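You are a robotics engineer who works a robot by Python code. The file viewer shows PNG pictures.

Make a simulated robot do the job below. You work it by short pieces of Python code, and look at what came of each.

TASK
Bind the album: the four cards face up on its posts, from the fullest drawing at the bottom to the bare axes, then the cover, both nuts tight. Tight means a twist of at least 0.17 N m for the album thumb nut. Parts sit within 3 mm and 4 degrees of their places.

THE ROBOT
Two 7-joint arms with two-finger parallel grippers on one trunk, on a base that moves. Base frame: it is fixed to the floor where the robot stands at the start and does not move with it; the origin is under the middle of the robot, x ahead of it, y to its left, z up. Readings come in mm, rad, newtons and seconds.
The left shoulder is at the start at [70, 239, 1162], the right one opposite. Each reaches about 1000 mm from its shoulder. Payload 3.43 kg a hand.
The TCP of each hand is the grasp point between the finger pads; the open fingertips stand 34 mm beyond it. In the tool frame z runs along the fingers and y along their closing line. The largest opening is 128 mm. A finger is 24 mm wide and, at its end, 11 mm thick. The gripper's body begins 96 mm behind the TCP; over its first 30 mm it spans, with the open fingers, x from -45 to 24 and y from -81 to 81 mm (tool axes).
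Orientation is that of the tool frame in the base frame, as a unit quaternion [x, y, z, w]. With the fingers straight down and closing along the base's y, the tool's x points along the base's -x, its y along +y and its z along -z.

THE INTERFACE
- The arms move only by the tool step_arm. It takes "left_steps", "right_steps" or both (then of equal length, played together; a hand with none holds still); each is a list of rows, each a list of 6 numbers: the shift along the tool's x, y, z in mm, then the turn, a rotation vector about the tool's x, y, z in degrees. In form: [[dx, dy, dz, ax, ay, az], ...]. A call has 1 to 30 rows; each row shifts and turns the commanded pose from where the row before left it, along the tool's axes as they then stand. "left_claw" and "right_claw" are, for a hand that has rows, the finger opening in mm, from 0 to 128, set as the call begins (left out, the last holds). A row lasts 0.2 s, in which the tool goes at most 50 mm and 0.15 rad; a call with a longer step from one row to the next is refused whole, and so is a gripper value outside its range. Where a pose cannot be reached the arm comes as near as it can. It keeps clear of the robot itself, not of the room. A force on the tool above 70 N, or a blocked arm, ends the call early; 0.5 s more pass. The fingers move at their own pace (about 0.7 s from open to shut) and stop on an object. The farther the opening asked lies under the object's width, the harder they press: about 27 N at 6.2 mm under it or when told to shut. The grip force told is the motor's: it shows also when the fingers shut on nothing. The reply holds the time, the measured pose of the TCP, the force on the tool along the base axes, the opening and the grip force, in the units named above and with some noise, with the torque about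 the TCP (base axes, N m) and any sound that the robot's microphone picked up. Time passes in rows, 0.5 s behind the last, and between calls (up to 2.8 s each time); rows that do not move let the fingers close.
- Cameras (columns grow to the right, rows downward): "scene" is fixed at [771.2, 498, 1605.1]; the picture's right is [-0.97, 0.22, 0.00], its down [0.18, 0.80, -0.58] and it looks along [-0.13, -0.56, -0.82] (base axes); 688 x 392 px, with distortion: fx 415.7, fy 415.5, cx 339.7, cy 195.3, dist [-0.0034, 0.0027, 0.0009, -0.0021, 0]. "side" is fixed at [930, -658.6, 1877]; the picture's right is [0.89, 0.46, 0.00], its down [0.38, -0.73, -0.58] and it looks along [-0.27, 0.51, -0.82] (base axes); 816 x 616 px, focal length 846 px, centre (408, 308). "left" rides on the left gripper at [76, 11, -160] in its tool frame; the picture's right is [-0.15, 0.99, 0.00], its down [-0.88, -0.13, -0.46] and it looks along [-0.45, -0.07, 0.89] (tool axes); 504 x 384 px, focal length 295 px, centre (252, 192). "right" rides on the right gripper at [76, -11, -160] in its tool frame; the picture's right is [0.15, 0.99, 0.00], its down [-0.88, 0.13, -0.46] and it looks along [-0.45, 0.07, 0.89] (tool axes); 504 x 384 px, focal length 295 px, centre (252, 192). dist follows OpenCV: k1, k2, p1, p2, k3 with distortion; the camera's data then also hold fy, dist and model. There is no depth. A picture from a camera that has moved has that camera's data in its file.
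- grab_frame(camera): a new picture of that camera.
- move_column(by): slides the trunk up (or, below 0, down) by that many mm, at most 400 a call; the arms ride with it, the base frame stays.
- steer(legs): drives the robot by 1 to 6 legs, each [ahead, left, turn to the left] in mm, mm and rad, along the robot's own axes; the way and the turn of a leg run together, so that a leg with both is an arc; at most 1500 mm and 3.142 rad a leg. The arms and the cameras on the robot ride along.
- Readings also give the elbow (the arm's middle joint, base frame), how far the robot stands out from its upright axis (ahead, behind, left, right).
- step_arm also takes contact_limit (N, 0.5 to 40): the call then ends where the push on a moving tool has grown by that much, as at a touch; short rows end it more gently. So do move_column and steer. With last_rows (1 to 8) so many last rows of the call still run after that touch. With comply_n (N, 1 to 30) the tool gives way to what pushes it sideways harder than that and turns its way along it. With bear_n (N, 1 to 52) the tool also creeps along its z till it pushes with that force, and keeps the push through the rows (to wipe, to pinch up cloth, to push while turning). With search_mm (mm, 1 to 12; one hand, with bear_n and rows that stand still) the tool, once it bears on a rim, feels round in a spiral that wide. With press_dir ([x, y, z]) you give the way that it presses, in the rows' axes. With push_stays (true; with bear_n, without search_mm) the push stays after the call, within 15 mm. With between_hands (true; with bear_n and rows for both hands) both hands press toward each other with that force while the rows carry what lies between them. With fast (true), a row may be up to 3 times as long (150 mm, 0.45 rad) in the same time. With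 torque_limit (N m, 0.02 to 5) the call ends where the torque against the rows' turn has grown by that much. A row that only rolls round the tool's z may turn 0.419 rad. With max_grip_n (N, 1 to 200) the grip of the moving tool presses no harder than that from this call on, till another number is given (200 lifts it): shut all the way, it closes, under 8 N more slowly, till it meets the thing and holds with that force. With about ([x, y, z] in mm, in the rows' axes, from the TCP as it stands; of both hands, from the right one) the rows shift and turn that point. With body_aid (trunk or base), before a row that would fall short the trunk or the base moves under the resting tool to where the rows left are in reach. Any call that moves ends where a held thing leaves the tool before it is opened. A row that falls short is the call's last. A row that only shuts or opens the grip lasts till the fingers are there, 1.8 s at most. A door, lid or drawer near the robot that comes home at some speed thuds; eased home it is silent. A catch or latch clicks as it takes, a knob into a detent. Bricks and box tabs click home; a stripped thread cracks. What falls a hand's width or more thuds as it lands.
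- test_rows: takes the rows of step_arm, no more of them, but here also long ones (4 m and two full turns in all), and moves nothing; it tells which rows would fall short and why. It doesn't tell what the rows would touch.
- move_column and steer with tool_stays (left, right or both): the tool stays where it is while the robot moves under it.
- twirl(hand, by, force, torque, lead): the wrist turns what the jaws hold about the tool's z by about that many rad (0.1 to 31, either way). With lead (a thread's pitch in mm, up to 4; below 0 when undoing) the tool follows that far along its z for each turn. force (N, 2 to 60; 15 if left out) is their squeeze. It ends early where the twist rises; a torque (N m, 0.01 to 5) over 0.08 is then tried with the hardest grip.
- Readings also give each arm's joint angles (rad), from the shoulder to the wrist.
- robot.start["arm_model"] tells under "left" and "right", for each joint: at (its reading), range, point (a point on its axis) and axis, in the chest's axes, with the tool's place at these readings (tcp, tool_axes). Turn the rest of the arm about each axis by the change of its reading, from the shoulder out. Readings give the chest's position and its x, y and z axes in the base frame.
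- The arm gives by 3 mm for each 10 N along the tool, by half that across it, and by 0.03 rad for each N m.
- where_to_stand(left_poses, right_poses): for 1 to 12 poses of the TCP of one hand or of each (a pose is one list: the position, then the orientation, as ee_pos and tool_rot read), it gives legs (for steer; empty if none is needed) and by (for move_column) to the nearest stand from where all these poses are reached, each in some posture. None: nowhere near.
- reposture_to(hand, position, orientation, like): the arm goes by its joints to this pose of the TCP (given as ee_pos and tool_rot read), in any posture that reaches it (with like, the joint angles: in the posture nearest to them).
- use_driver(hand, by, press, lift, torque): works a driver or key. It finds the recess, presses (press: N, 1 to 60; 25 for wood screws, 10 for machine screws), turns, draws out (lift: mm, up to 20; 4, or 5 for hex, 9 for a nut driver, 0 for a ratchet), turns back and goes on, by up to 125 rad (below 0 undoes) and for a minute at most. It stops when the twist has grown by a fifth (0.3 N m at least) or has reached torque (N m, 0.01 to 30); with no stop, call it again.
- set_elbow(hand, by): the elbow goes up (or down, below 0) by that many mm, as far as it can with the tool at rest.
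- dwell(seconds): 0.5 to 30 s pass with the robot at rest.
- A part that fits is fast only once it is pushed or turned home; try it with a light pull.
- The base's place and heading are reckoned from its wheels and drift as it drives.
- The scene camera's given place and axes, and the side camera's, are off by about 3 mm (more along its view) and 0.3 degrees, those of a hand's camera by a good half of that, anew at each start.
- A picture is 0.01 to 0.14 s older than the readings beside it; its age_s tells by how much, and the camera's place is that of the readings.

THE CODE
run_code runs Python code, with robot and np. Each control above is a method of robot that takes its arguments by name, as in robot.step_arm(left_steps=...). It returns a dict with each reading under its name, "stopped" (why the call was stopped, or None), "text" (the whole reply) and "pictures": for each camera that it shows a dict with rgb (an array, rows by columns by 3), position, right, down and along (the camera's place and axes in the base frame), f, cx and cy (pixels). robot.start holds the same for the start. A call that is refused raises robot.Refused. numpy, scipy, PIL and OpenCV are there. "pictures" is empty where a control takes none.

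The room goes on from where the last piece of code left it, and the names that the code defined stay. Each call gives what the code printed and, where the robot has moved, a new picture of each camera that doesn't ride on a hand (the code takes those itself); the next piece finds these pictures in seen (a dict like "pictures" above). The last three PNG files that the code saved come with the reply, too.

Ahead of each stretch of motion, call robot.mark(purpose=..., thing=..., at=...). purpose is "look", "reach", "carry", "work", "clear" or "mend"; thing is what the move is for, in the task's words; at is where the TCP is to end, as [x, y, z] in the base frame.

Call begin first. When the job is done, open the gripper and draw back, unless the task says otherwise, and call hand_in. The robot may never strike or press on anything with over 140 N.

Request:
begin()

```text
The code runs in /workdir/runs/start0.
t: 0.0
left_ee_pos: [540.5, 211.1, 1035.0]
left_tool_rot: [0.0, 1.0, 0.0, -0.001]
left_contact_force: [0.3, 0.2, 0.4]
left_wrist_torque: [0.0, -0.02, -0.01]
left_finger_gap: 127.9
left_gripper_force: 0.0
left_joint angles: [1.426, 0.693, -1.045, 1.979, 1.639, -2.011, 1.272]
left_elbow: [417.9, 491.1, 1124.9]
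right_ee_pos: [457.9, -251.1, 1028.3]
right_tool_rot: [0.001, 1.0, 0.0, -0.002]
right_contact_force: [-0.7, 0.2, 0.5]
right_wrist_torque: [0.04, 0.04, -0.02]
right_finger_gap: 128.0
right_gripper_force: 0.0
right_joint angles: [1.365, 0.848, -0.958, 2.25, -1.388, 2.009, -1.74]
right_elbow: [370.5, -541.9, 1121.1]
trunk travel left (down, up): [-642.0, 298.0]
robot x, y, heading: [2.1, 0.1, 0.001]
stands out: [592.0, 299.0, 573.0, 626.0]
chest position: [5.1, -0.7, 1161.8]
chest axes: [[1.0, 0.0, -0.004], [0.0, 1.0, 0.0002], [0.004, -0.0002, 1.0]]
at 0 s; pictures: scene, side
```

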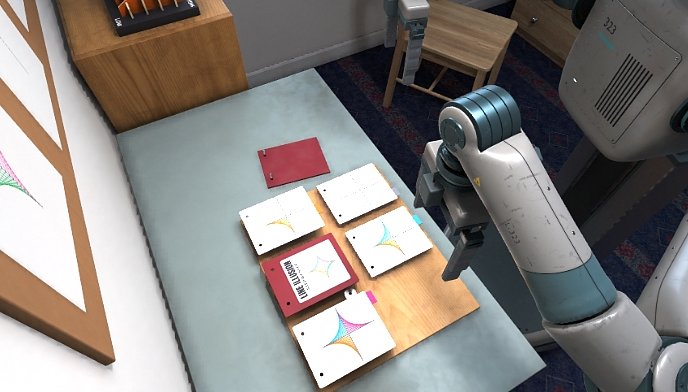

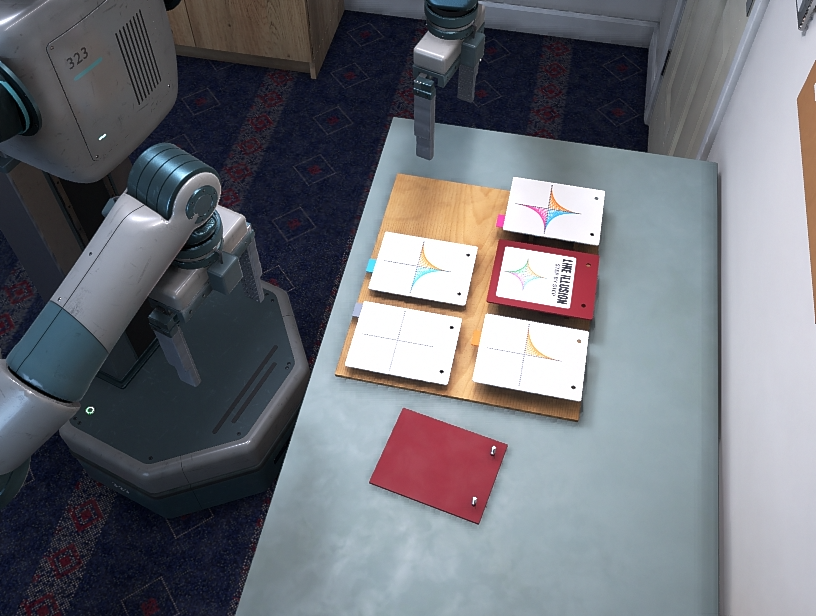

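```python
import cv2, json
from PIL import Image
print(robot.start.keys())
print({k:v for k,v in robot.start.items() if k not in('pictures','text')})
P={}
for c in ['scene','side','left','right']:
    r=robot.grab_frame(camera=c)
    P[c]=r['pictures'][c]
    print(c,{k:v for k,v in P[c].items() if k!='rgb'})
def crop(p,box,s,name):
    im=Image.fromarray(p['rgb'] if isinstance(p,dict) else p).crop(box)
    im=im.resize((int(im.width*s),int(im.height*s)),Image.BICUBIC); im.save(name)
crop(P['scene'],(220,120,500,392),4,'a.png')
crop(P['side'],(320,160,640,540),3.5,'b.png')
Image.fromarray(np.hstack([P['left']['rgb'],P['right']['rgb']])).resize((2016,768),Image.BICUBIC).save('c.png')
```

```text
dict_keys(['stopped', 'text', 't', 'left_ee_pos', 'left_tool_rot', 'left_contact_force', 'left_wrist_torque', 'left_finger_gap', 'left_gripper_force', 'left_joint angles', 'left_elbow', 'right_ee_pos', 'right_tool_rot', 'right_contact_force', 'right_wrist_torque', 'right_finger_gap', 'right_gripper_force', 'right_joint angles', 'right_elbow', 'trunk travel left (down, up)', 'robot x, y, heading', 'stands out', 'chest position', 'chest axes', 'pictures', 'arm_model'])
{'stopped': None, 't': 0.0, 'left_ee_pos': [540.5, 211.1, 1035.0], 'left_tool_rot': [0.0, 1.0, 0.0, -0.001], 'left_contact_force': [0.3, 0.2, 0.4], 'left_wrist_torque': [0.0, -0.02, -0.01], 'left_finger_gap': 127.9, 'left_gripper_force': 0.0, 'left_joint angles': [1.426, 0.693, -1.045, 1.979, 1.639, -2.011, 1.272], 'left_elbow': [417.9, 491.1, 1124.9], 'right_ee_pos': [457.9, -251.1, 1028.3], 'right_tool_rot': [0.001, 1.0, 0.0, -0.002], 'right_contact_force': [-0.7, 0.2, 0.5], 'right_wrist_torque': [0.04, 0.04, -0.02], 'right_finger_gap': 128.0, 'right_gripper_force': 0.0, 'right_joint angles': [1.365, 0.848, -0.958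, 2.25, -1.388, 2.009, -1.74], 'right_elbow': [370.5, -541.9, 1121.1], 'trunk travel left (down, up)': [-642.0, 298.0], 'robot x, y, heading': [2.1, 0.1, 0.001], 'stands out': [592.0, 299.0, 573.0, 626.0], 'chest position': [5.1, -0.7, 1161.8], 'chest axes': [[1.0, 0.0, -0.004], [0.0, 1.0, 0.0002], [0.004, -0.0002, 1.0]], 'arm_model': {'left': {'at': [1.42646, 0.69202, -1.0451, 1.9799, 1.63869, -2.01097, 1.27287], 'range': [[-1.15192, 2.96706], [-0.40143, 2.56563], [-2.56563, 2.56563], [0.03491, 2.51327], [-2.86234, 2.86234], [-2.00713, 2.00713], [-3.00197, 3.00197]], 'point': [[65.4, 163.5, 0.6], [65.4, 239.7, 0.6], [163.3, 321.7, -13.3], [412.1, 491.3, -31.9], [471.2, 408.6, 16.4], [531.3, 210.7, 114.4], [531.7, 210.7, 59.4]], 'axis': [[0.0, -1.0, 0.0002], [0.1399, 0.0002, 0.9902], [-0.7623, -0.6381, 0.1079], [0.1961, -0.3865, -0.9012], [-0.2626, 0.8648, -0.428], [-0.9559, -0.2936, -0.0067], [-0.007, 0.0001, 1.0]], 'slides': [False, False, False, False, False, False, False], 'tcp': [533.0, 210.7, -121.6], 'tool_axes': [[-1.0, -0.0001, -0.007], [-0.0001, 1.0, -0.0001], [0.007, -0.0001, -1.0]]}, 'right': {'at': [1.36415, 0.84736, -0.95853, 2.25025, -1.38684, 2.00957, -1.74079], 'range': [[-1.15192, 2.96706], [-0.40143, 2.56563], [-2.56563, 2.56563], [0.03491, 2.51327], [-2.86234, 2.86234], [-2.00713, 2.00713], [-3.00197, 3.00197]], 'point': [[65.4, -163.0, 0.7], [65.4, -239.2, 0.7], [148.7, -335.5, -16.4], [366.5, -542.6, -42.0], [413.8, -454.4, 9.4], [448.2, -250.2, 106.8], [448.6, -250.2, 51.8]], 'axis': [[0.0, -1.0, 0.0002], [-0.2013, -0.0002, -0.9795], [0.6484, -0.7496, -0.1331], [-0.2573, -0.3803, 0.8884], [0.15, 0.8925, 0.4254], [-0.9856, 0.169, -0.0071], [0.0071, -0.0006, -1.0]], 'slides': [False, False, False, False, False, False, False], 'tcp': [449.8, -250.3, -129.2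], 'tool_axes': [[-1.0, -0.0002, -0.0071], [-0.0002, 1.0, -0.0006], [0.0071, -0.0006, -1.0]]}}}
scene {'position': array([ 771.2,  498. , 1605.1]), 'right': array([-0.9747,  0.2237,  0.    ]), 'down': array([ 0.1827,  0.7961, -0.5769]), 'along': array([-0.129 , -0.5622, -0.8168]), 'f': 415.7, 'cx': 339.7, 'cy': 195.3, 'fy': 415.5, 'dist': array([-0.0034,  0.0027,  0.0009, -0.0021,  0.    ]), 'model': 'radial', 'age_s': 0.07}
side {'position': array([ 930. , -658.6, 1877. ]), 'right': array([0.8877, 0.4605, 0.    ]), 'down': array([ 0.3765, -0.7258, -0.5757]), 'along': array([-0.2651,  0.5111, -0.8176]), 'f': 846.2, 'cx': 408.0, 'cy': 308.0, 'age_s': 0.095}
left {'position': array([ 466.7,  221.2, 1195.3]), 'right': array([ 0.1474,  0.989 , -0.0014]), 'down': array([ 0.8811, -0.1307,  0.4546]), 'along': array([ 0.4494, -0.0683, -0.8908]), 'f': 295.1, 'cx': 252.0, 'cy': 192.0, 'age_s': 0.03}
right {'position': array([ 382.9, -262. , 1187.4]), 'right': array([-1.454e-01,  9.894e-01, -4.000e-04]), 'down': array([0.8807, 0.1296, 0.4555]), 'along': array([ 0.4508,  0.0658, -0.8902]), 'f': 295.1, 'cx': 252.0, 'cy': 192.0, 'age_s': 0.046}
at 0 s; pictures: a.png, b.png
```

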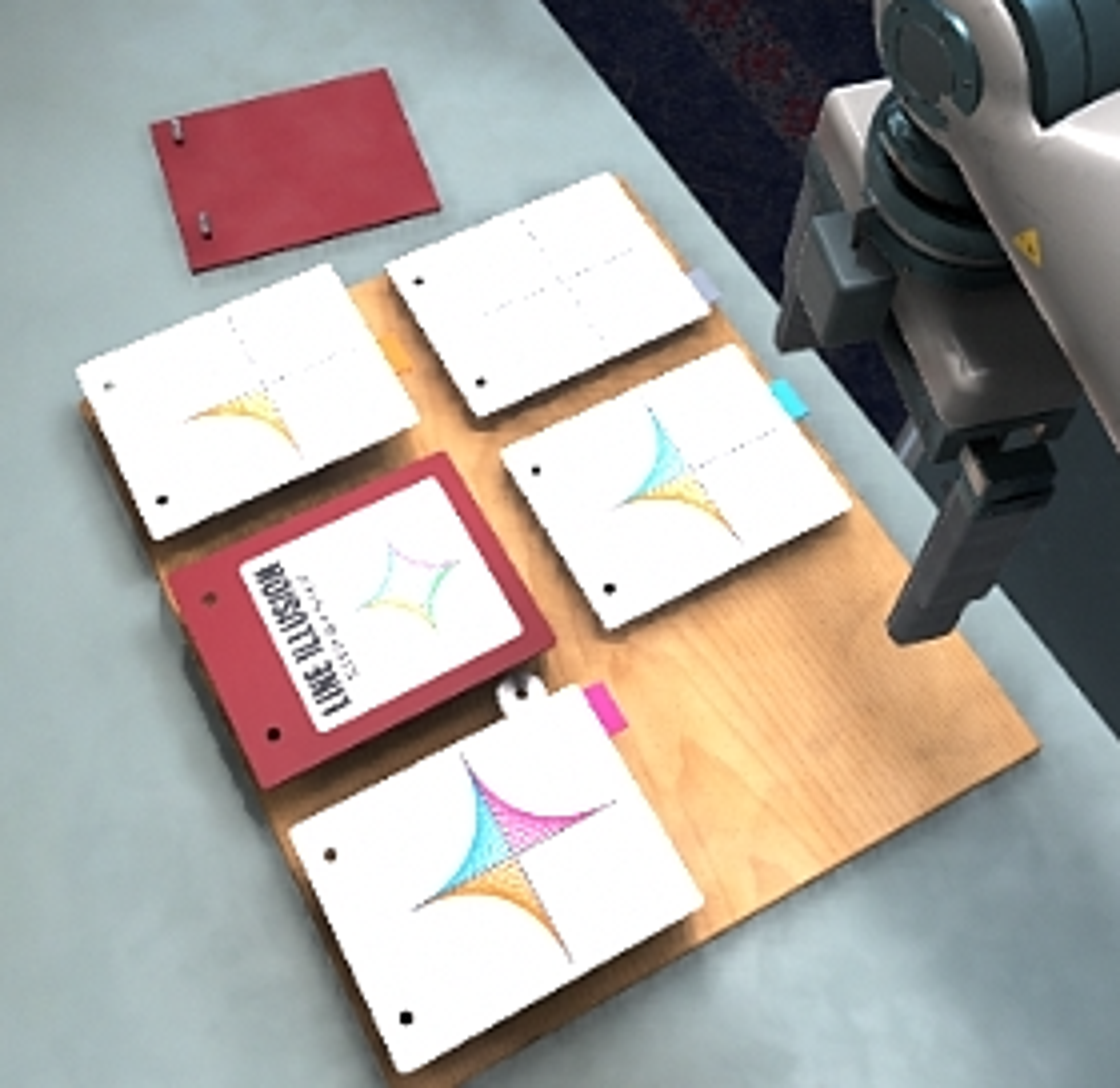

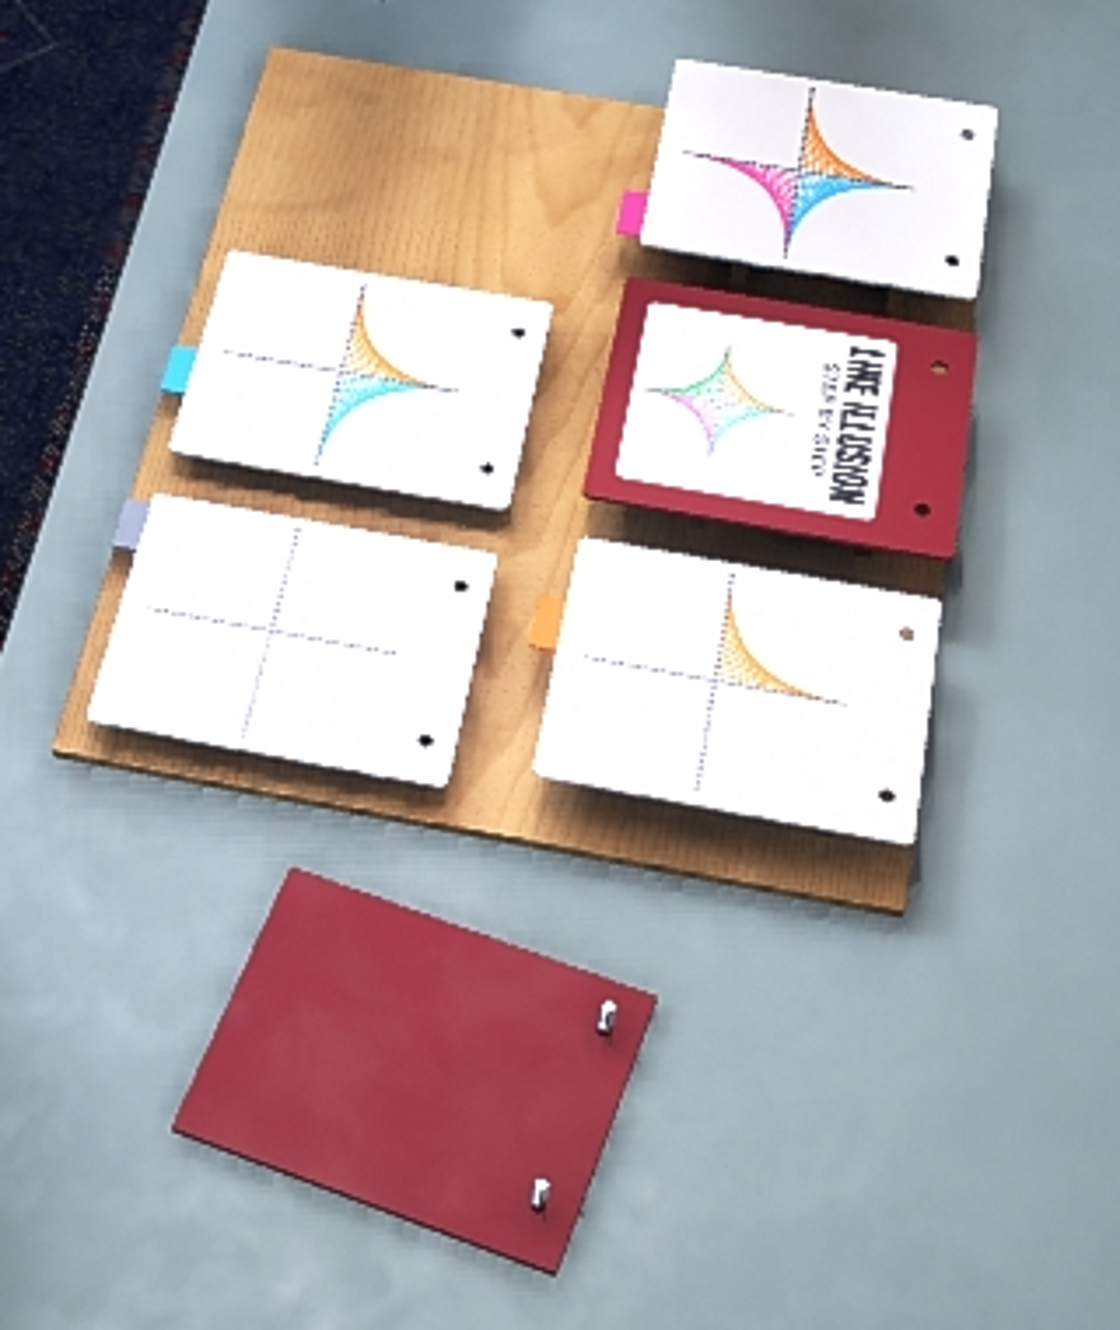

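View /workdir/runs/start0/c.png

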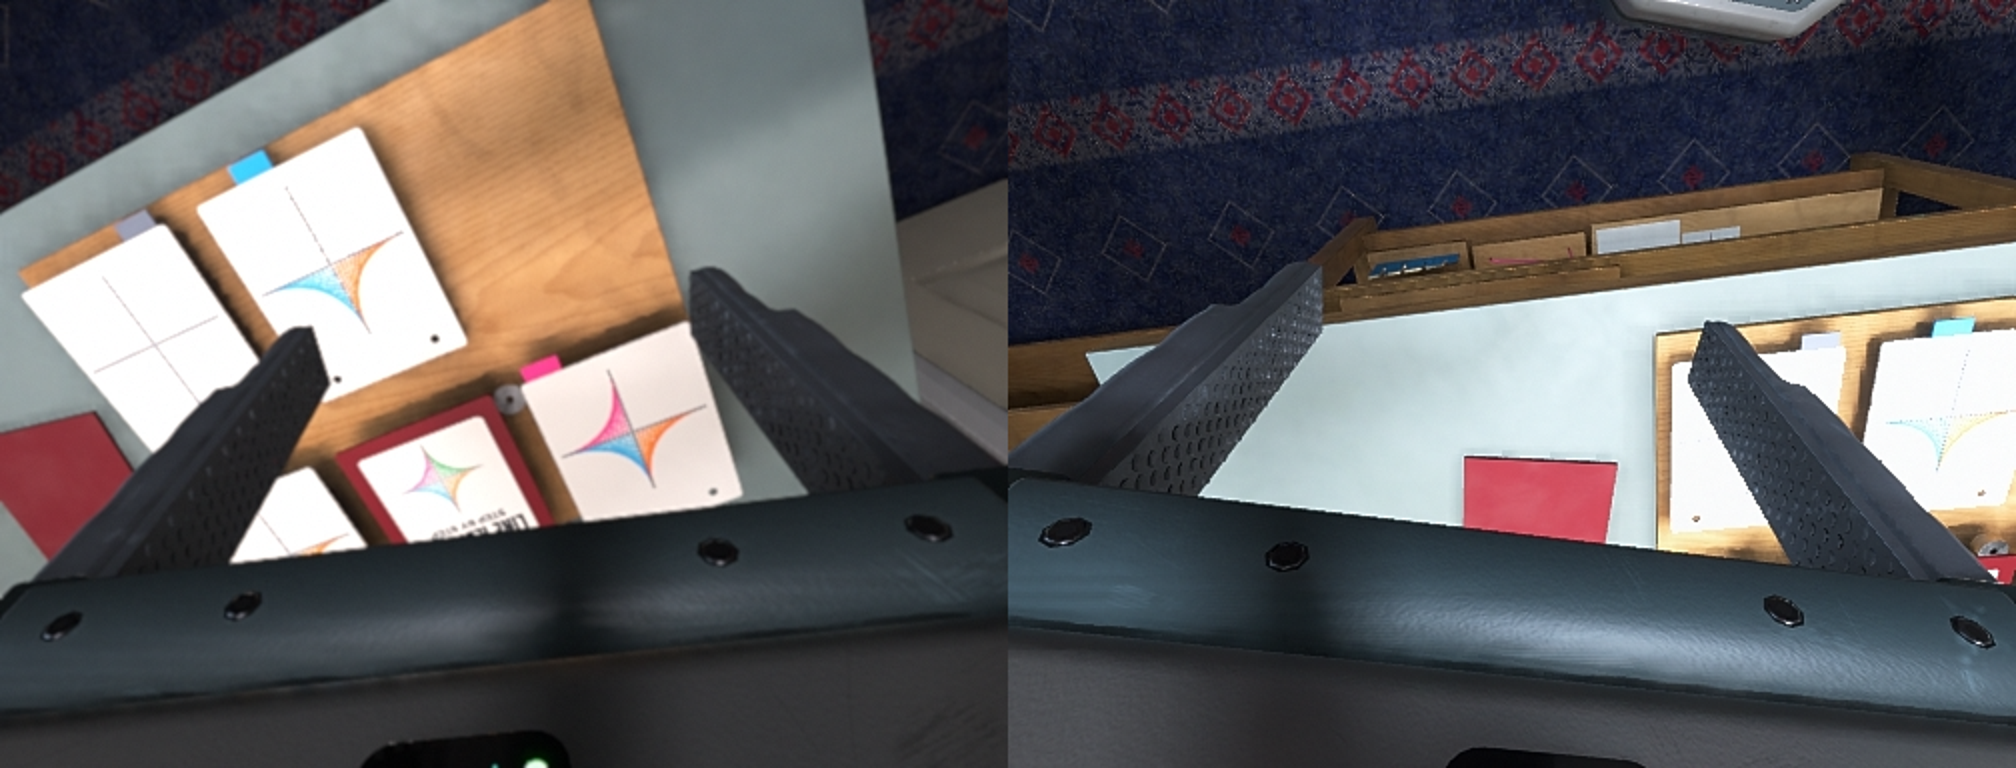

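```python
from scipy.spatial.transform import Rotation as R
from scipy.optimize import least_squares
def ray(p,u,v):
    fy=p.get('fy',p['f'])
    if 'dist' in p:
        K=np.array([[p['f'],0,p['cx']],[0,fy,p['cy']],[0,0,1]])
        x,y=cv2.undistortPoints(np.array([[[u,v]]],float),K,np.array(p['dist']))[0,0]
    else:
        x,y=(u-p['cx'])/p['f'],(v-p['cy'])/fy
    d=x*np.array(p['right'])+y*np.array(p['down'])+np.array(p['along'])
    return np.array(p['position'],float),d/np.linalg.norm(d)
def proj(p,X):
    d=np.array(X,float)-p['position']
    x,y,z=d@p['right'],d@p['down'],d@p['along']
    x=x/z;y=y/z
    if 'dist' in p:
        k1,k2,p1,p2,k3=p['dist'];r2=x*x+y*y
        k=1+k1*r2+k2*r2*r2
        x,y=x*k+2*p1*x*y+p2*(r2+2*x*x),y*k+p1*(r2+2*y*y)+2*p2*x*y
    return np.stack([p['cx']+p['f']*x,p['cy']+p.get('fy',p['f'])*y],-1)
def onz(p,u,v,z):
    o,d=ray(p,u,v);return o+d*(z-o[2])/d[2]
def tri(obs):
    A=np.zeros((3,3));b=np.zeros(3);rs=[]
    for p,(u,v) in obs:
        o,d=ray(p,u,v);M=np.eye(3)-np.outer(d,d);A+=M;b+=M@o;rs.append((o,M))
    X=np.linalg.solve(A,b)
    return X,[round(float(np.linalg.norm(M@(X-o))),1) for o,M in rs]
def avg(c,n=8):
    ps=[robot.grab_frame(camera=c)['pictures'][c] for i in range(n)]
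    p=dict(ps[-1]);p['rgb']=np.mean([q['rgb'].astype(float) for q in ps],0).round().astype(np.uint8)
    for k in ['position','right','down','along']: p[k]=np.mean([q[k] for q in ps],0)
    return p
for c in P: P[c]=avg(c)
P0=dict(P)
print(robot.grab_frame(camera='left').get('t'))
def crops(lst,name):
    ims=[]
    for p,box,s in lst:
        im=Image.fromarray(p['rgb']).crop(box); ims.append(im.resize((int(im.width*s),int(im.height*s)),Image.BICUBIC))
    W=sum(i.width for i in ims);H=max(i.height for i in ims)
    o=Image.new('RGB',(W,H));x=0
    for i in ims:o.paste(i,(x,0));x+=i.width
    o.save(name)
crops([(P['scene'],(330,275,380,315),12),(P['left'],(230,175,280,225),12),(P['right'],(474,255,504,295),12)],'a.png')
crops([(P['scene'],(250,130,340,195),9),(P['side'],(440,430,520,530),9)],'b.png')
crop(P['side'],(480,170,620,330),8,'c.png')
```

```text
None
at 0 s; pictures: a.png, b.png, c.png
```

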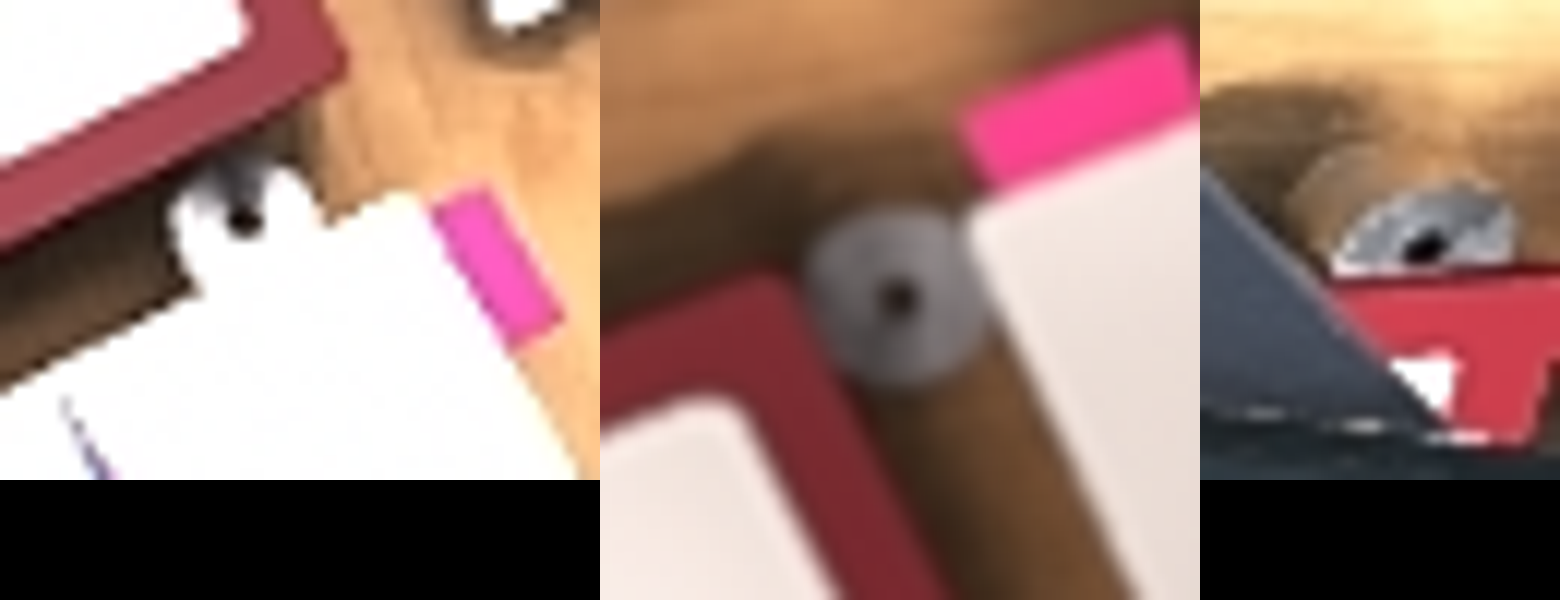

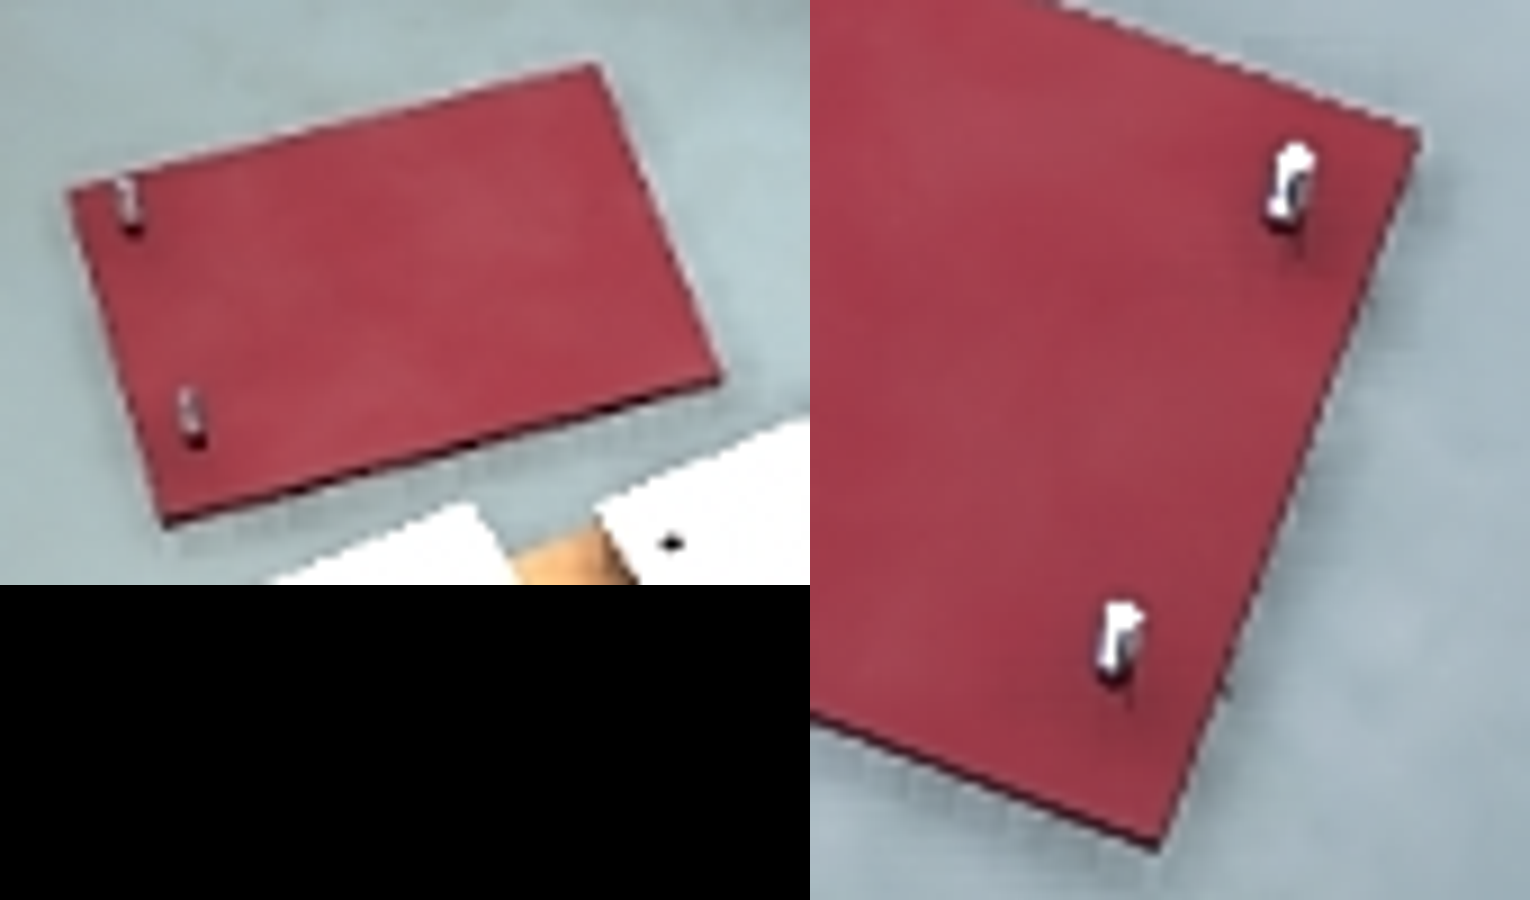

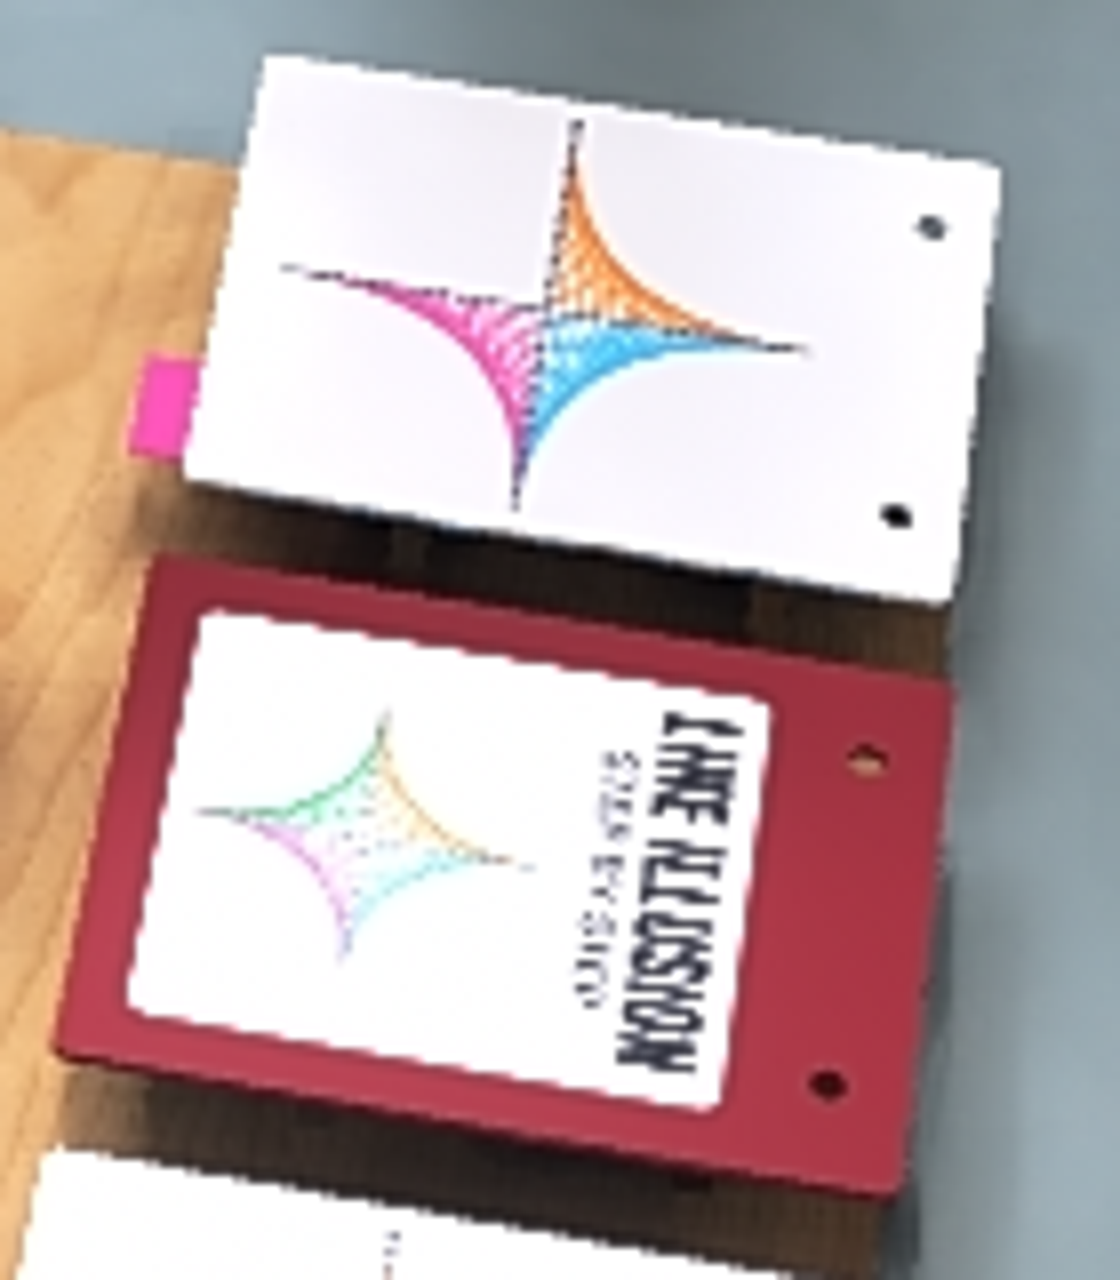

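```python
def blob(p,u,v,r=4):
    g=p['rgb'].astype(float)
    for it in range(2):
        ui,vi=int(round(u)),int(round(v))
        w=g[vi-r:vi+r+1,ui-r:ui+r+1]
        bg=np.median(np.concatenate([w[0],w[-1],w[:,0],w[:,-1]]),0)
        d=np.linalg.norm(w-bg,axis=2); d=np.clip(d-0.25*d.max(),0,None)
        yy,xx=np.mgrid[vi-r:vi+r+1,ui-r:ui+r+1]
        u,v=(d*xx).sum()/d.sum(),(d*yy).sum()/d.sum()
    return u,v
sc=lambda x,y:(220+x/4-.5,120+y/4-.5)
sd=lambda x,y:(320+x/3.5-.5,160+y/3.5-.5)
H={'pink':[((330,855),(952,261)),((405,1018),(967,133))],
'cover':[((209,599),(921,510)),((273,734),(938,367))],
'orange':[((109,385),(886,795)),((162,499),(906,634))],
'blue':[((536,470),(487,468)),((609,588),(518,332))],
'axes':[((418,281),(425,740)),((480,382),(460,586))]}
for k,hs in H.items():
    Xs=[]
    for a,b in hs:
        X,e=tri([(P['scene'],blob(P['scene'],*sc(*a),3)),(P['side'],blob(P['side'],*sd(*b)))]);Xs.append(X);print(k,X.round(1),e)
    d=Xs[1]-Xs[0];print('  dist',np.linalg.norm(d).round(1),np.degrees(np.arctan2(-d[0],d[1])).round(2))
C={'pink':[((288,828),(975,298)),((400,1076),(998,107)),((706,905),(678,58)),((580,682),(640,245))],
'cover':[((166,574),(953,559)),((266,790),(978,334)),((556,640),(626,278)),((443,451),(583,497))],
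'orange':[((74,368),(915,845)),((155,541),(942,600)),((420,421),(579,538)),((329,263),(532,773))],
'blue':[((499,450),(509,511)),((609,631),(553,302)),((853,507),(230,251)),((736,343),(169,451))],
'axes':[((384,265),(446,787)),((480,418),(497,553)),((712,312),(155,493)),((611,171),(87,720))],
'base':[((150,124),(556,1272)),((193,270),(658,996)),((441,207),(294,867)),((386,68),(172,1128))],
'board':[((1040,744),(272,46)),((623,175),(52,750))]}
for k,hs in C.items():
    Xs=[]
    for a,b in hs:
        X,e=tri([(P['scene'],sc(*a)),(P['side'],sd(*b))]);Xs.append(X);print(k,X.round(1),e)
    print([np.linalg.norm(Xs[i]-Xs[i-1]).round(1) for i in range(len(Xs))])
s9=lambda x,y:(250+x/9-.5,130+y/9-.5)
d9=lambda x,y:(440+(x-810)/9-.5,430+y/9-.5)
for a,b in [((126,183),(1123,615)),((133,228),(1113,675)),((189,395),(1296,158)),((196,438),(1283,218))]:
    print('post',tri([(P['scene'],s9(*a)),(P['side'],d9(*b))]))
print('nut',tri([(P['scene'],(330+245/12-.5,275+220/12-.5)),(P['left'],(230+298/12-.5,175+297/12-.5)),(P['right'],(474+225/12-.5,255+247/12-.5))]))
```

```text
pink [786.6 255.6 836.9] [0.6, 0.6]
pink [766.3 332.2 837.3] [0.1, 0.1]
  dist 79.3 14.85
cover [823.8 116.6 838.3] [0.8, 0.8]
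cover [803.2 193.5 838.1] [0.7, 0.7]
  dist 79.6 14.99
orange [861.3 -22.2 836.8] [0.7, 0.7]
orange [840.7  54.7 836.6] [0.8, 0.8]
  dist 79.6 15.01
blue [642.   68.2 812.3] [0.3, 0.3]
blue [621.5 144.7 812.3] [0.2, 0.2]
  dist 79.2 14.98
axes [678.9 -70.8 812.3] [0.8, 0.8]
axes [658.7   5.8 812.3] [0.3, 0.3]
  dist 79.2 14.76
pink [803.5 239.1 837.5] [0.5, 0.5]
pink [773.2 354.5 838.4] [0.0, 0.0]
pink [624.9 315.5 836.7] [0.0, 0.0]
pink [654.5 200.  835.3] [1.5, 1.5]
[np.float64(154.1), np.float64(119.3), np.float64(153.3), np.float64(119.3)]
cover [844.   98.3 838.3] [1.3, 1.3]
cover [811.3 219.4 838. ] [1.1, 1.1]
cover [659.1 176.8 837.8] [0.2, 0.2]
cover [691.2  57.7 835.2] [0.4, 0.4]
[np.float64(158.1), np.float64(125.5), np.float64(158.1), np.float64(123.4)]
orange [878.8 -38.2 836.8] [1.2, 1.2]
orange [847.3  77.6 836.7] [1.1, 1.1]
orange [699.1  36.9 835.7] [0.0, 0.0]
orange [729.5 -78.1 836.4] [0.9, 0.9]
[np.float64(154.6), np.float64(120.0), np.float64(153.7), np.float64(119.0)]
blue [659.5  51.3 812.8] [1.1, 1.1]
blue [628.2 167.9 813.1] [0.1, 0.1]
blue [480.3 127.4 811.4] [0.2, 0.2]
blue [510.1  12.1 811.4] [1.1, 1.1]
[np.float64(154.4), np.float64(120.7), np.float64(153.3), np.float64(119.1)]
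axes [696.4 -87.2 812.6] [0.6, 0.6]
axes [664.7  28.7 812.5] [0.8, 0.8]
axes [516.7 -11.5 812.1] [0.5, 0.5]
axes [ 547. -127.  812.] [1.9, 1.9]
[np.float64(154.7), np.float64(120.2), np.float64(153.4), np.float64(119.4)]
base [ 821.  -247.8  792.1] [1.3, 1.3]
base [ 809.  -124.3  792.4] [1.6, 1.6]
base [ 651.8 -139.1  791.4] [1.4, 1.4]
base [ 662.6 -263.3  790.8] [1.5, 1.5]
[np.float64(159.1), np.float64(124.2), np.float64(157.9), np.float64(124.7)]
board [428.7 267.8 795. ] [0.7, 0.7]
board [ 534.7 -137.2  792.9] [1.6, 1.6]
[np.float64(418.7), np.float64(418.7)]
post (array([ 803.67550058, -226.91583593,  813.31076265]), [1.5, 1.5])
post (array([ 804.27385109, -227.99908664,  793.12730672]), [1.2, 1.2])
post (array([ 796.21592209, -147.56417444,  813.30826858]), [1.4, 1.4])
post (array([ 796.51936618, -148.34486482,  793.6391317 ]), [1.0, 1.0])
nut (array([675.95814865, 191.15116148, 806.42003541]), [4.3, 1.9, 2.9])
at 0 s; pictures: none, as the robot has not moved
```

```python
print('table corner',tri([(P['scene'],(547,366)),(P['side'],(393,118))]))
for uv in [(393,118),(300,410),(236,614),(718,162),(718,600)]: print(onz(P['side'],*uv,787).round())
print('leg feet',[onz(P['right'],*uv,0).round() for uv in [((1365-1008)/2,218/2),((1855-1008)/2,157/2)]])
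for z in (100,200,300):
    print('base front',z,[onz(P['right'],*uv,z).round() for uv in [((1625-1008)/2,18/2),((1790-1008)/2,38/2)]],[onz(P['side'],*uv,z).round() for uv in [(310,370),(275,440),(150,480),(65,430),(285,290)]])
def Rt(yaw):
    return R.from_euler('z',yaw,degrees=True)*R.from_quat([0,1,0,0])
def pose(p,yaw): return list(map(float,p))+list(map(float,Rt(yaw).as_quat()))
L=[pose((714,277,867),15),pose((714,277,930),15),pose((751,138,867),15),pose((789,0,867),15),pose((569,90,842),15),pose((606,-49,842),15),pose((736,-194,826),5.5),pose((804,-228,836),5.5),pose((804,-228,900),5.5),pose((676,191,830),15)]
print(robot.where_to_stand(left_poses=L)['text'])
print(robot.where_to_stand(right_poses=L)['text'])
crop(P['side'],(0,0,400,560),2.5,'a.png')
crops([(P['side'],(400,0,500,170),6),(P['scene'],(400,130,510,290),6)],'b.png')
```

```text
table corner (array([347.75119561, 402.08568621, 780.71293994]), [0.3, 0.3])
[351. 396. 787.]
[ 521. -210.  787.]
[ 601. -494.  787.]
[923. 563. 787.]
[1134. -198.  787.]
leg feet [array([ 662., -515.,    0.]), array([414., 396.,   0.])]
base front 100 [array([ 269., -100.,  100.]), array([257., 166., 100.])] [array([227., 178., 100.]), array([253., -21., 100.]), array([  57., -234.,  100.]), array([-196., -225.,  100.]), array([ 43., 356., 100.])]
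base front 200 [array([ 279., -115.,  200.]), array([269., 127., 200.])] [array([266., 131., 200.]), array([291., -57., 200.]), array([ 106., -258.,  200.]), array([-133., -249.,  200.]), array([ 93., 298., 200.])]
base front 300 [array([ 290., -130.,  300.]), array([280.,  88., 300.])] [array([306.,  83., 300.]), array([329., -93., 300.]), array([ 155., -282.,  300.]), array([ -69., -274.,  300.]), array([143., 241., 300.])]
legs: [[150.0, -300.0, 0.0]]
by: 0.0
legs: [[150.0, 75.0, 0.0], [0.0, 0.0, 0.262]]
by: 0.0
at 0 s; pictures: scene, side, a.png, b.png
```

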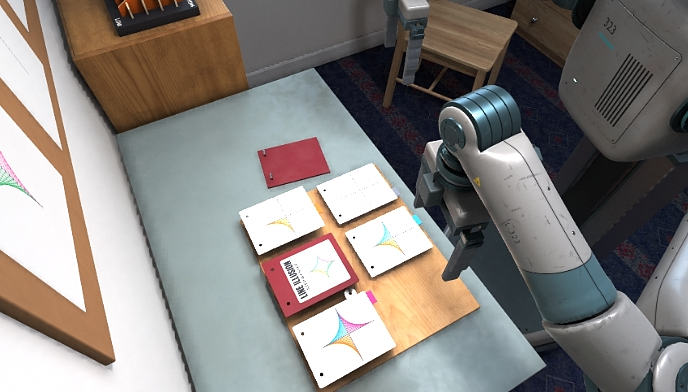

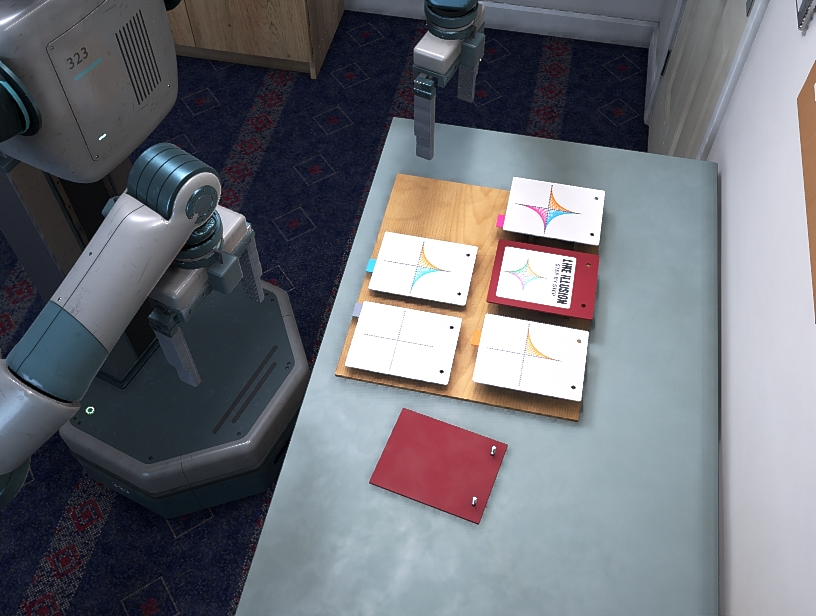

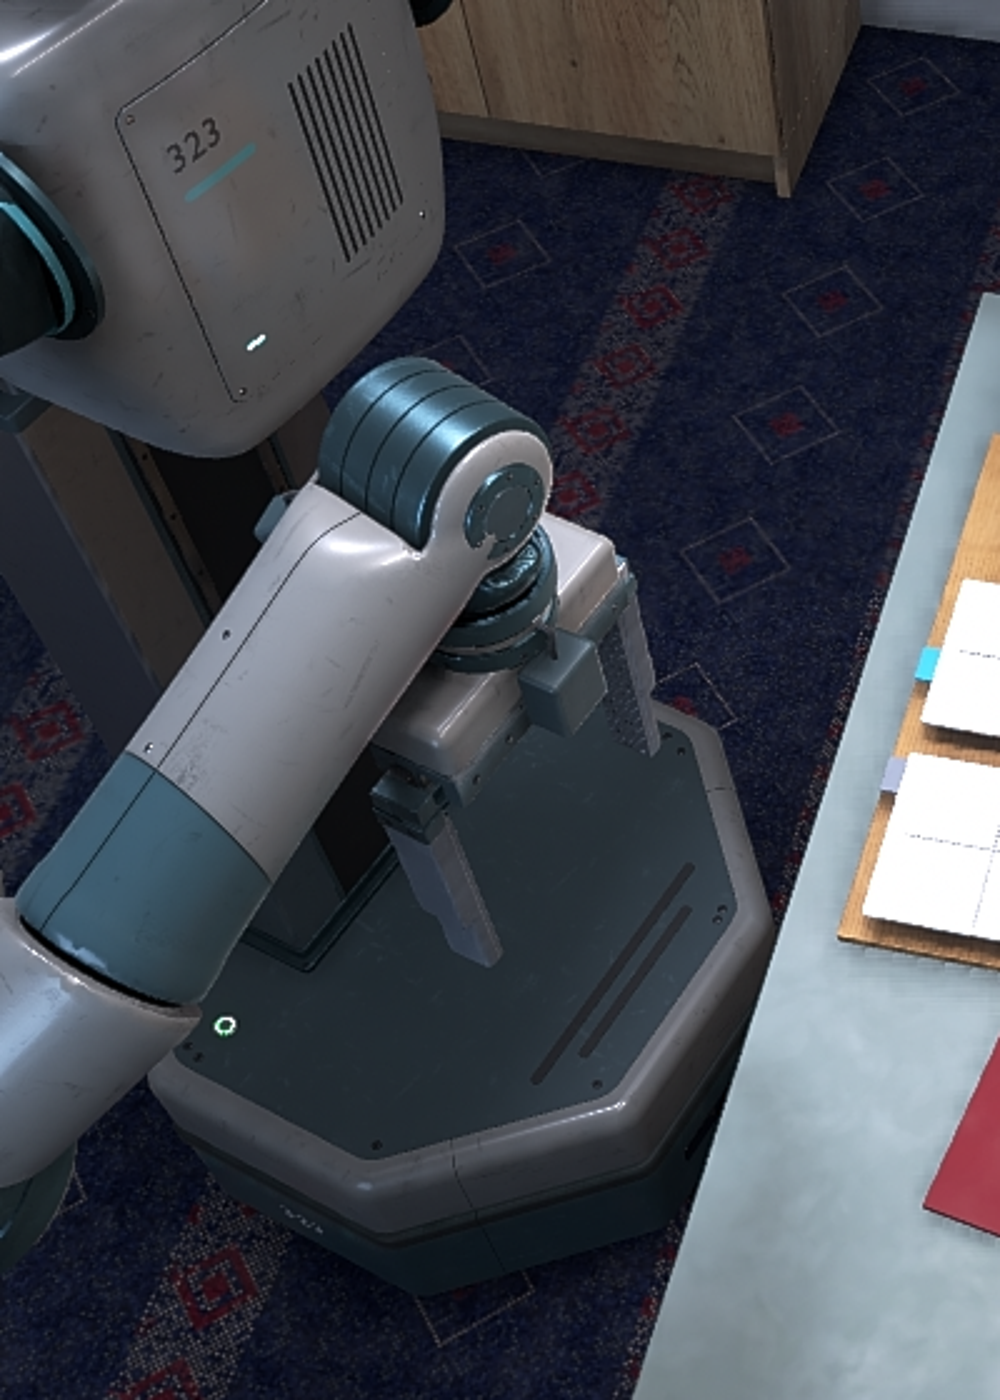

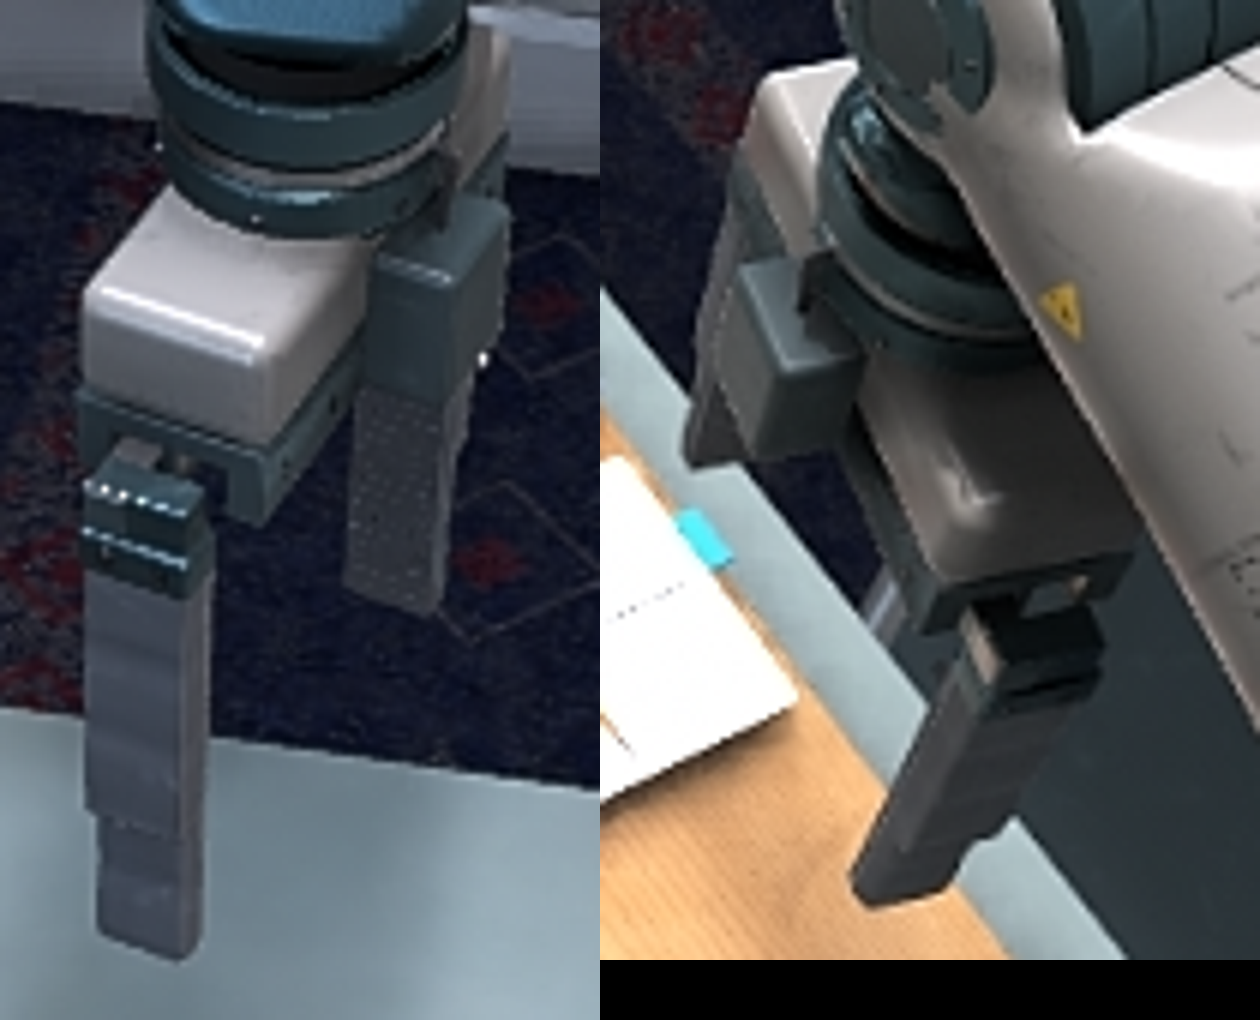

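```python
print('chair feet',[onz(P['scene'],*uv,0).round() for uv in [(387,106),(470,120)]],'seat',[onz(P['scene'],*uv,450).round() for uv in [(487,68),(517,22),(420,50)]])
print('cabinet',[onz(P['scene'],*uv,787).round() for uv in [(247,90),(116,134),(314,68)]])
r=robot.grab_frame(camera='left');print(r.keys(),r['text'])
AM=robot.start['arm_model']
def fk(h,q):
    m=AM[h];Rm=np.eye(3);t=np.zeros(3);pts=[]
    for i in range(7):
        a=np.array(m['axis'][i]);p=np.array(m['point'][i]);pts.append(Rm@p+t)
        Ri=R.from_rotvec(a/np.linalg.norm(a)*(q[i]-m['at'][i])).as_matrix()
        t=t+Rm@(p-Ri@p);Rm=Rm@Ri
    return Rm@np.array(m['tcp'])+t,Rm@np.array(m['tool_axes']).T,pts
def ik(h,p,Rr,q0,chest):
    m=AM[h];lo,hi=np.array(m['range']).T
    def f(q):
        x,Rm,_=fk(h,q)
        return np.r_[x+chest-p,300*R.from_matrix(Rm@Rr.as_matrix().T).as_rotvec(),2*(q-q0)]
    s=least_squares(f,np.clip(q0,lo+1e-3,hi-1e-3),bounds=(lo,hi));return s.x,np.linalg.norm(s.fun[:6])
q=np.array(AM['left']['at']);ch=np.array([135,-170,1162])
for l in L:
    q,e=ik('left',np.array(l[:3]),R.from_quat(l[3:]),q,ch);print(l[:3],q.round(2),round(e,1),(fk('left',q)[2][3]+ch).round())
ps=[robot.grab_frame(camera='left')['pictures']['left'] for i in range(4)]
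for p in ps: print(p['position'],p['along'])
```

```text
chair feet [array([  124., -1143.,     0.]), array([-285., -937.,    0.])] seat [array([-190., -816.,  450.]), array([ -481., -1108.,   450.]), array([   53., -1002.,   450.])]
cabinet [array([ 822., -495.,  787.]), array([1182., -396.,  787.]), array([ 611., -551.,  787.])]
dict_keys(['stopped', 'text', 'taken', 'pictures']) taken
[714.0, 277.0, 867.0] [ 1.15  1.08 -1.14  1.7   1.38 -1.65  0.84] 0.0 [ 415.  433. 1081.]
[714.0, 277.0, 930.0] [ 1.24  1.08 -1.1   1.72  1.44 -1.77  0.85] 0.0 [ 421.  434. 1104.]
[751.0, 138.0, 867.0] [ 1.2   0.81 -1.17  1.7   1.33 -1.72  1.08] 0.0 [ 500.  360. 1060.]
[789.0, 0.0, 867.0] [ 1.25  0.52 -1.22  1.55  1.29 -1.75  1.22] 0.0 [ 572.  254. 1052.]
[569.0, 90.0, 842.0] [ 1.06  0.96 -1.21  2.31  1.31 -1.71  1.54] 0.0 [ 444.  402. 1040.]
[606.0, -49.0, 842.0] [ 1.12  0.58 -1.28  2.14  1.28 -1.8   1.74] 0.0 [ 545.  277. 1010.]
[736.0, -194.0, 826.0] [ 1.23  0.18 -1.34  1.51  1.22 -1.71  1.36] 0.0 [ 606.  116. 1028.]
[804.0, -228.0, 836.0] [ 1.29  0.03 -1.34  1.15  1.23 -1.66  1.17] 0.0 [ 616.   52. 1054.]
[804.0, -228.0, 900.0] [ 1.37  0.04 -1.29  1.18  1.28 -1.74  1.19] 0.0 [ 623.   54. 1088.]
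[676.0, 191.0, 830.0] [ 1.14  1.03 -1.26  1.91  1.35 -1.58  1.11] 0.0 [ 429.  422. 1069.]
[ 466.7  221.2 1195.3] [ 0.4494 -0.0683 -0.8908]
[ 466.7  221.2 1195.3] [ 0.4494 -0.0683 -0.8908]
[ 466.7  221.2 1195.3] [ 0.4494 -0.0683 -0.8908]
[ 466.7  221.2 1195.3] [ 0.4494 -0.0683 -0.8908]
at 0 s; pictures: none, as the robot has not moved
```

```python
robot.mark(purpose='reach',thing='card with the fullest drawing',at=[670,41,1035])
S=robot.steer(legs=[[130,-170,0]]);print(S['text'])
P1={c:avg(c,4) for c in ['scene','side','left','right']}
for c in ['left','right']:print({k:v for k,v in P1[c].items() if k!='rgb'})
crops([(P1['left'],(0,0,504,384),2),(P1['right'],(0,0,504,384),2)],'a.png')
```

```text
t: 2.4
left_ee_pos: [669.5, 38.9, 1036.0]
left_tool_rot: [-0.001, 1.0, 0.0, -0.001]
left_contact_force: [0.7, 0.1, -0.2]
left_wrist_torque: [0.0, 0.01, 0.02]
left_finger_gap: 127.9
left_gripper_force: 0.1
left_joint angles: [1.428, 0.691, -1.045, 1.979, 1.639, -2.012, 1.272]
left_elbow: [547.0, 318.5, 1127.4]
right_ee_pos: [587.6, -421.2, 1028.9]
right_tool_rot: [0.0, 1.0, 0.0, -0.002]
right_contact_force: [-0.8, 0.3, 0.2]
right_wrist_torque: [0.03, -0.01, 0.01]
right_finger_gap: 128.0
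right_gripper_force: 0.1
right_joint angles: [1.365, 0.848, -0.958, 2.25, -1.386, 2.011, -1.742]
right_elbow: [500.5, -714.6, 1116.5]
trunk travel left (down, up): [-642.0, 298.0]
robot x, y, heading: [131.2, -176.2, 0.002]
stands out: [592.0, 299.0, 573.0, 625.0]
chest position: [134.0, -171.8, 1162.3]
chest axes: [[1.0, 0.0016, -0.0037], [-0.0016, 1.0, -0.0001], [0.0037, 0.0001, 1.0]]
{'position': array([ 595. ,   50.1, 1195.7]), 'right': array([1.446e-01, 9.895e-01, 8.000e-04]), 'down': array([ 0.8812, -0.1292,  0.4548]), 'along': array([ 0.4501, -0.0649, -0.8906]), 'f': 295.1, 'cx': 252.0, 'cy': 192.0, 'age_s': 0.049}
{'position': array([ 512.5, -433.5, 1188.4]), 'right': array([-1.497e-01,  9.887e-01,  2.000e-04]), 'down': array([0.8808, 0.1333, 0.4543]), 'along': array([ 0.4492,  0.0682, -0.8908]), 'f': 295.1, 'cx': 252.0, 'cy': 192.0, 'age_s': 0.032}
at 2 s; pictures: scene, side
```

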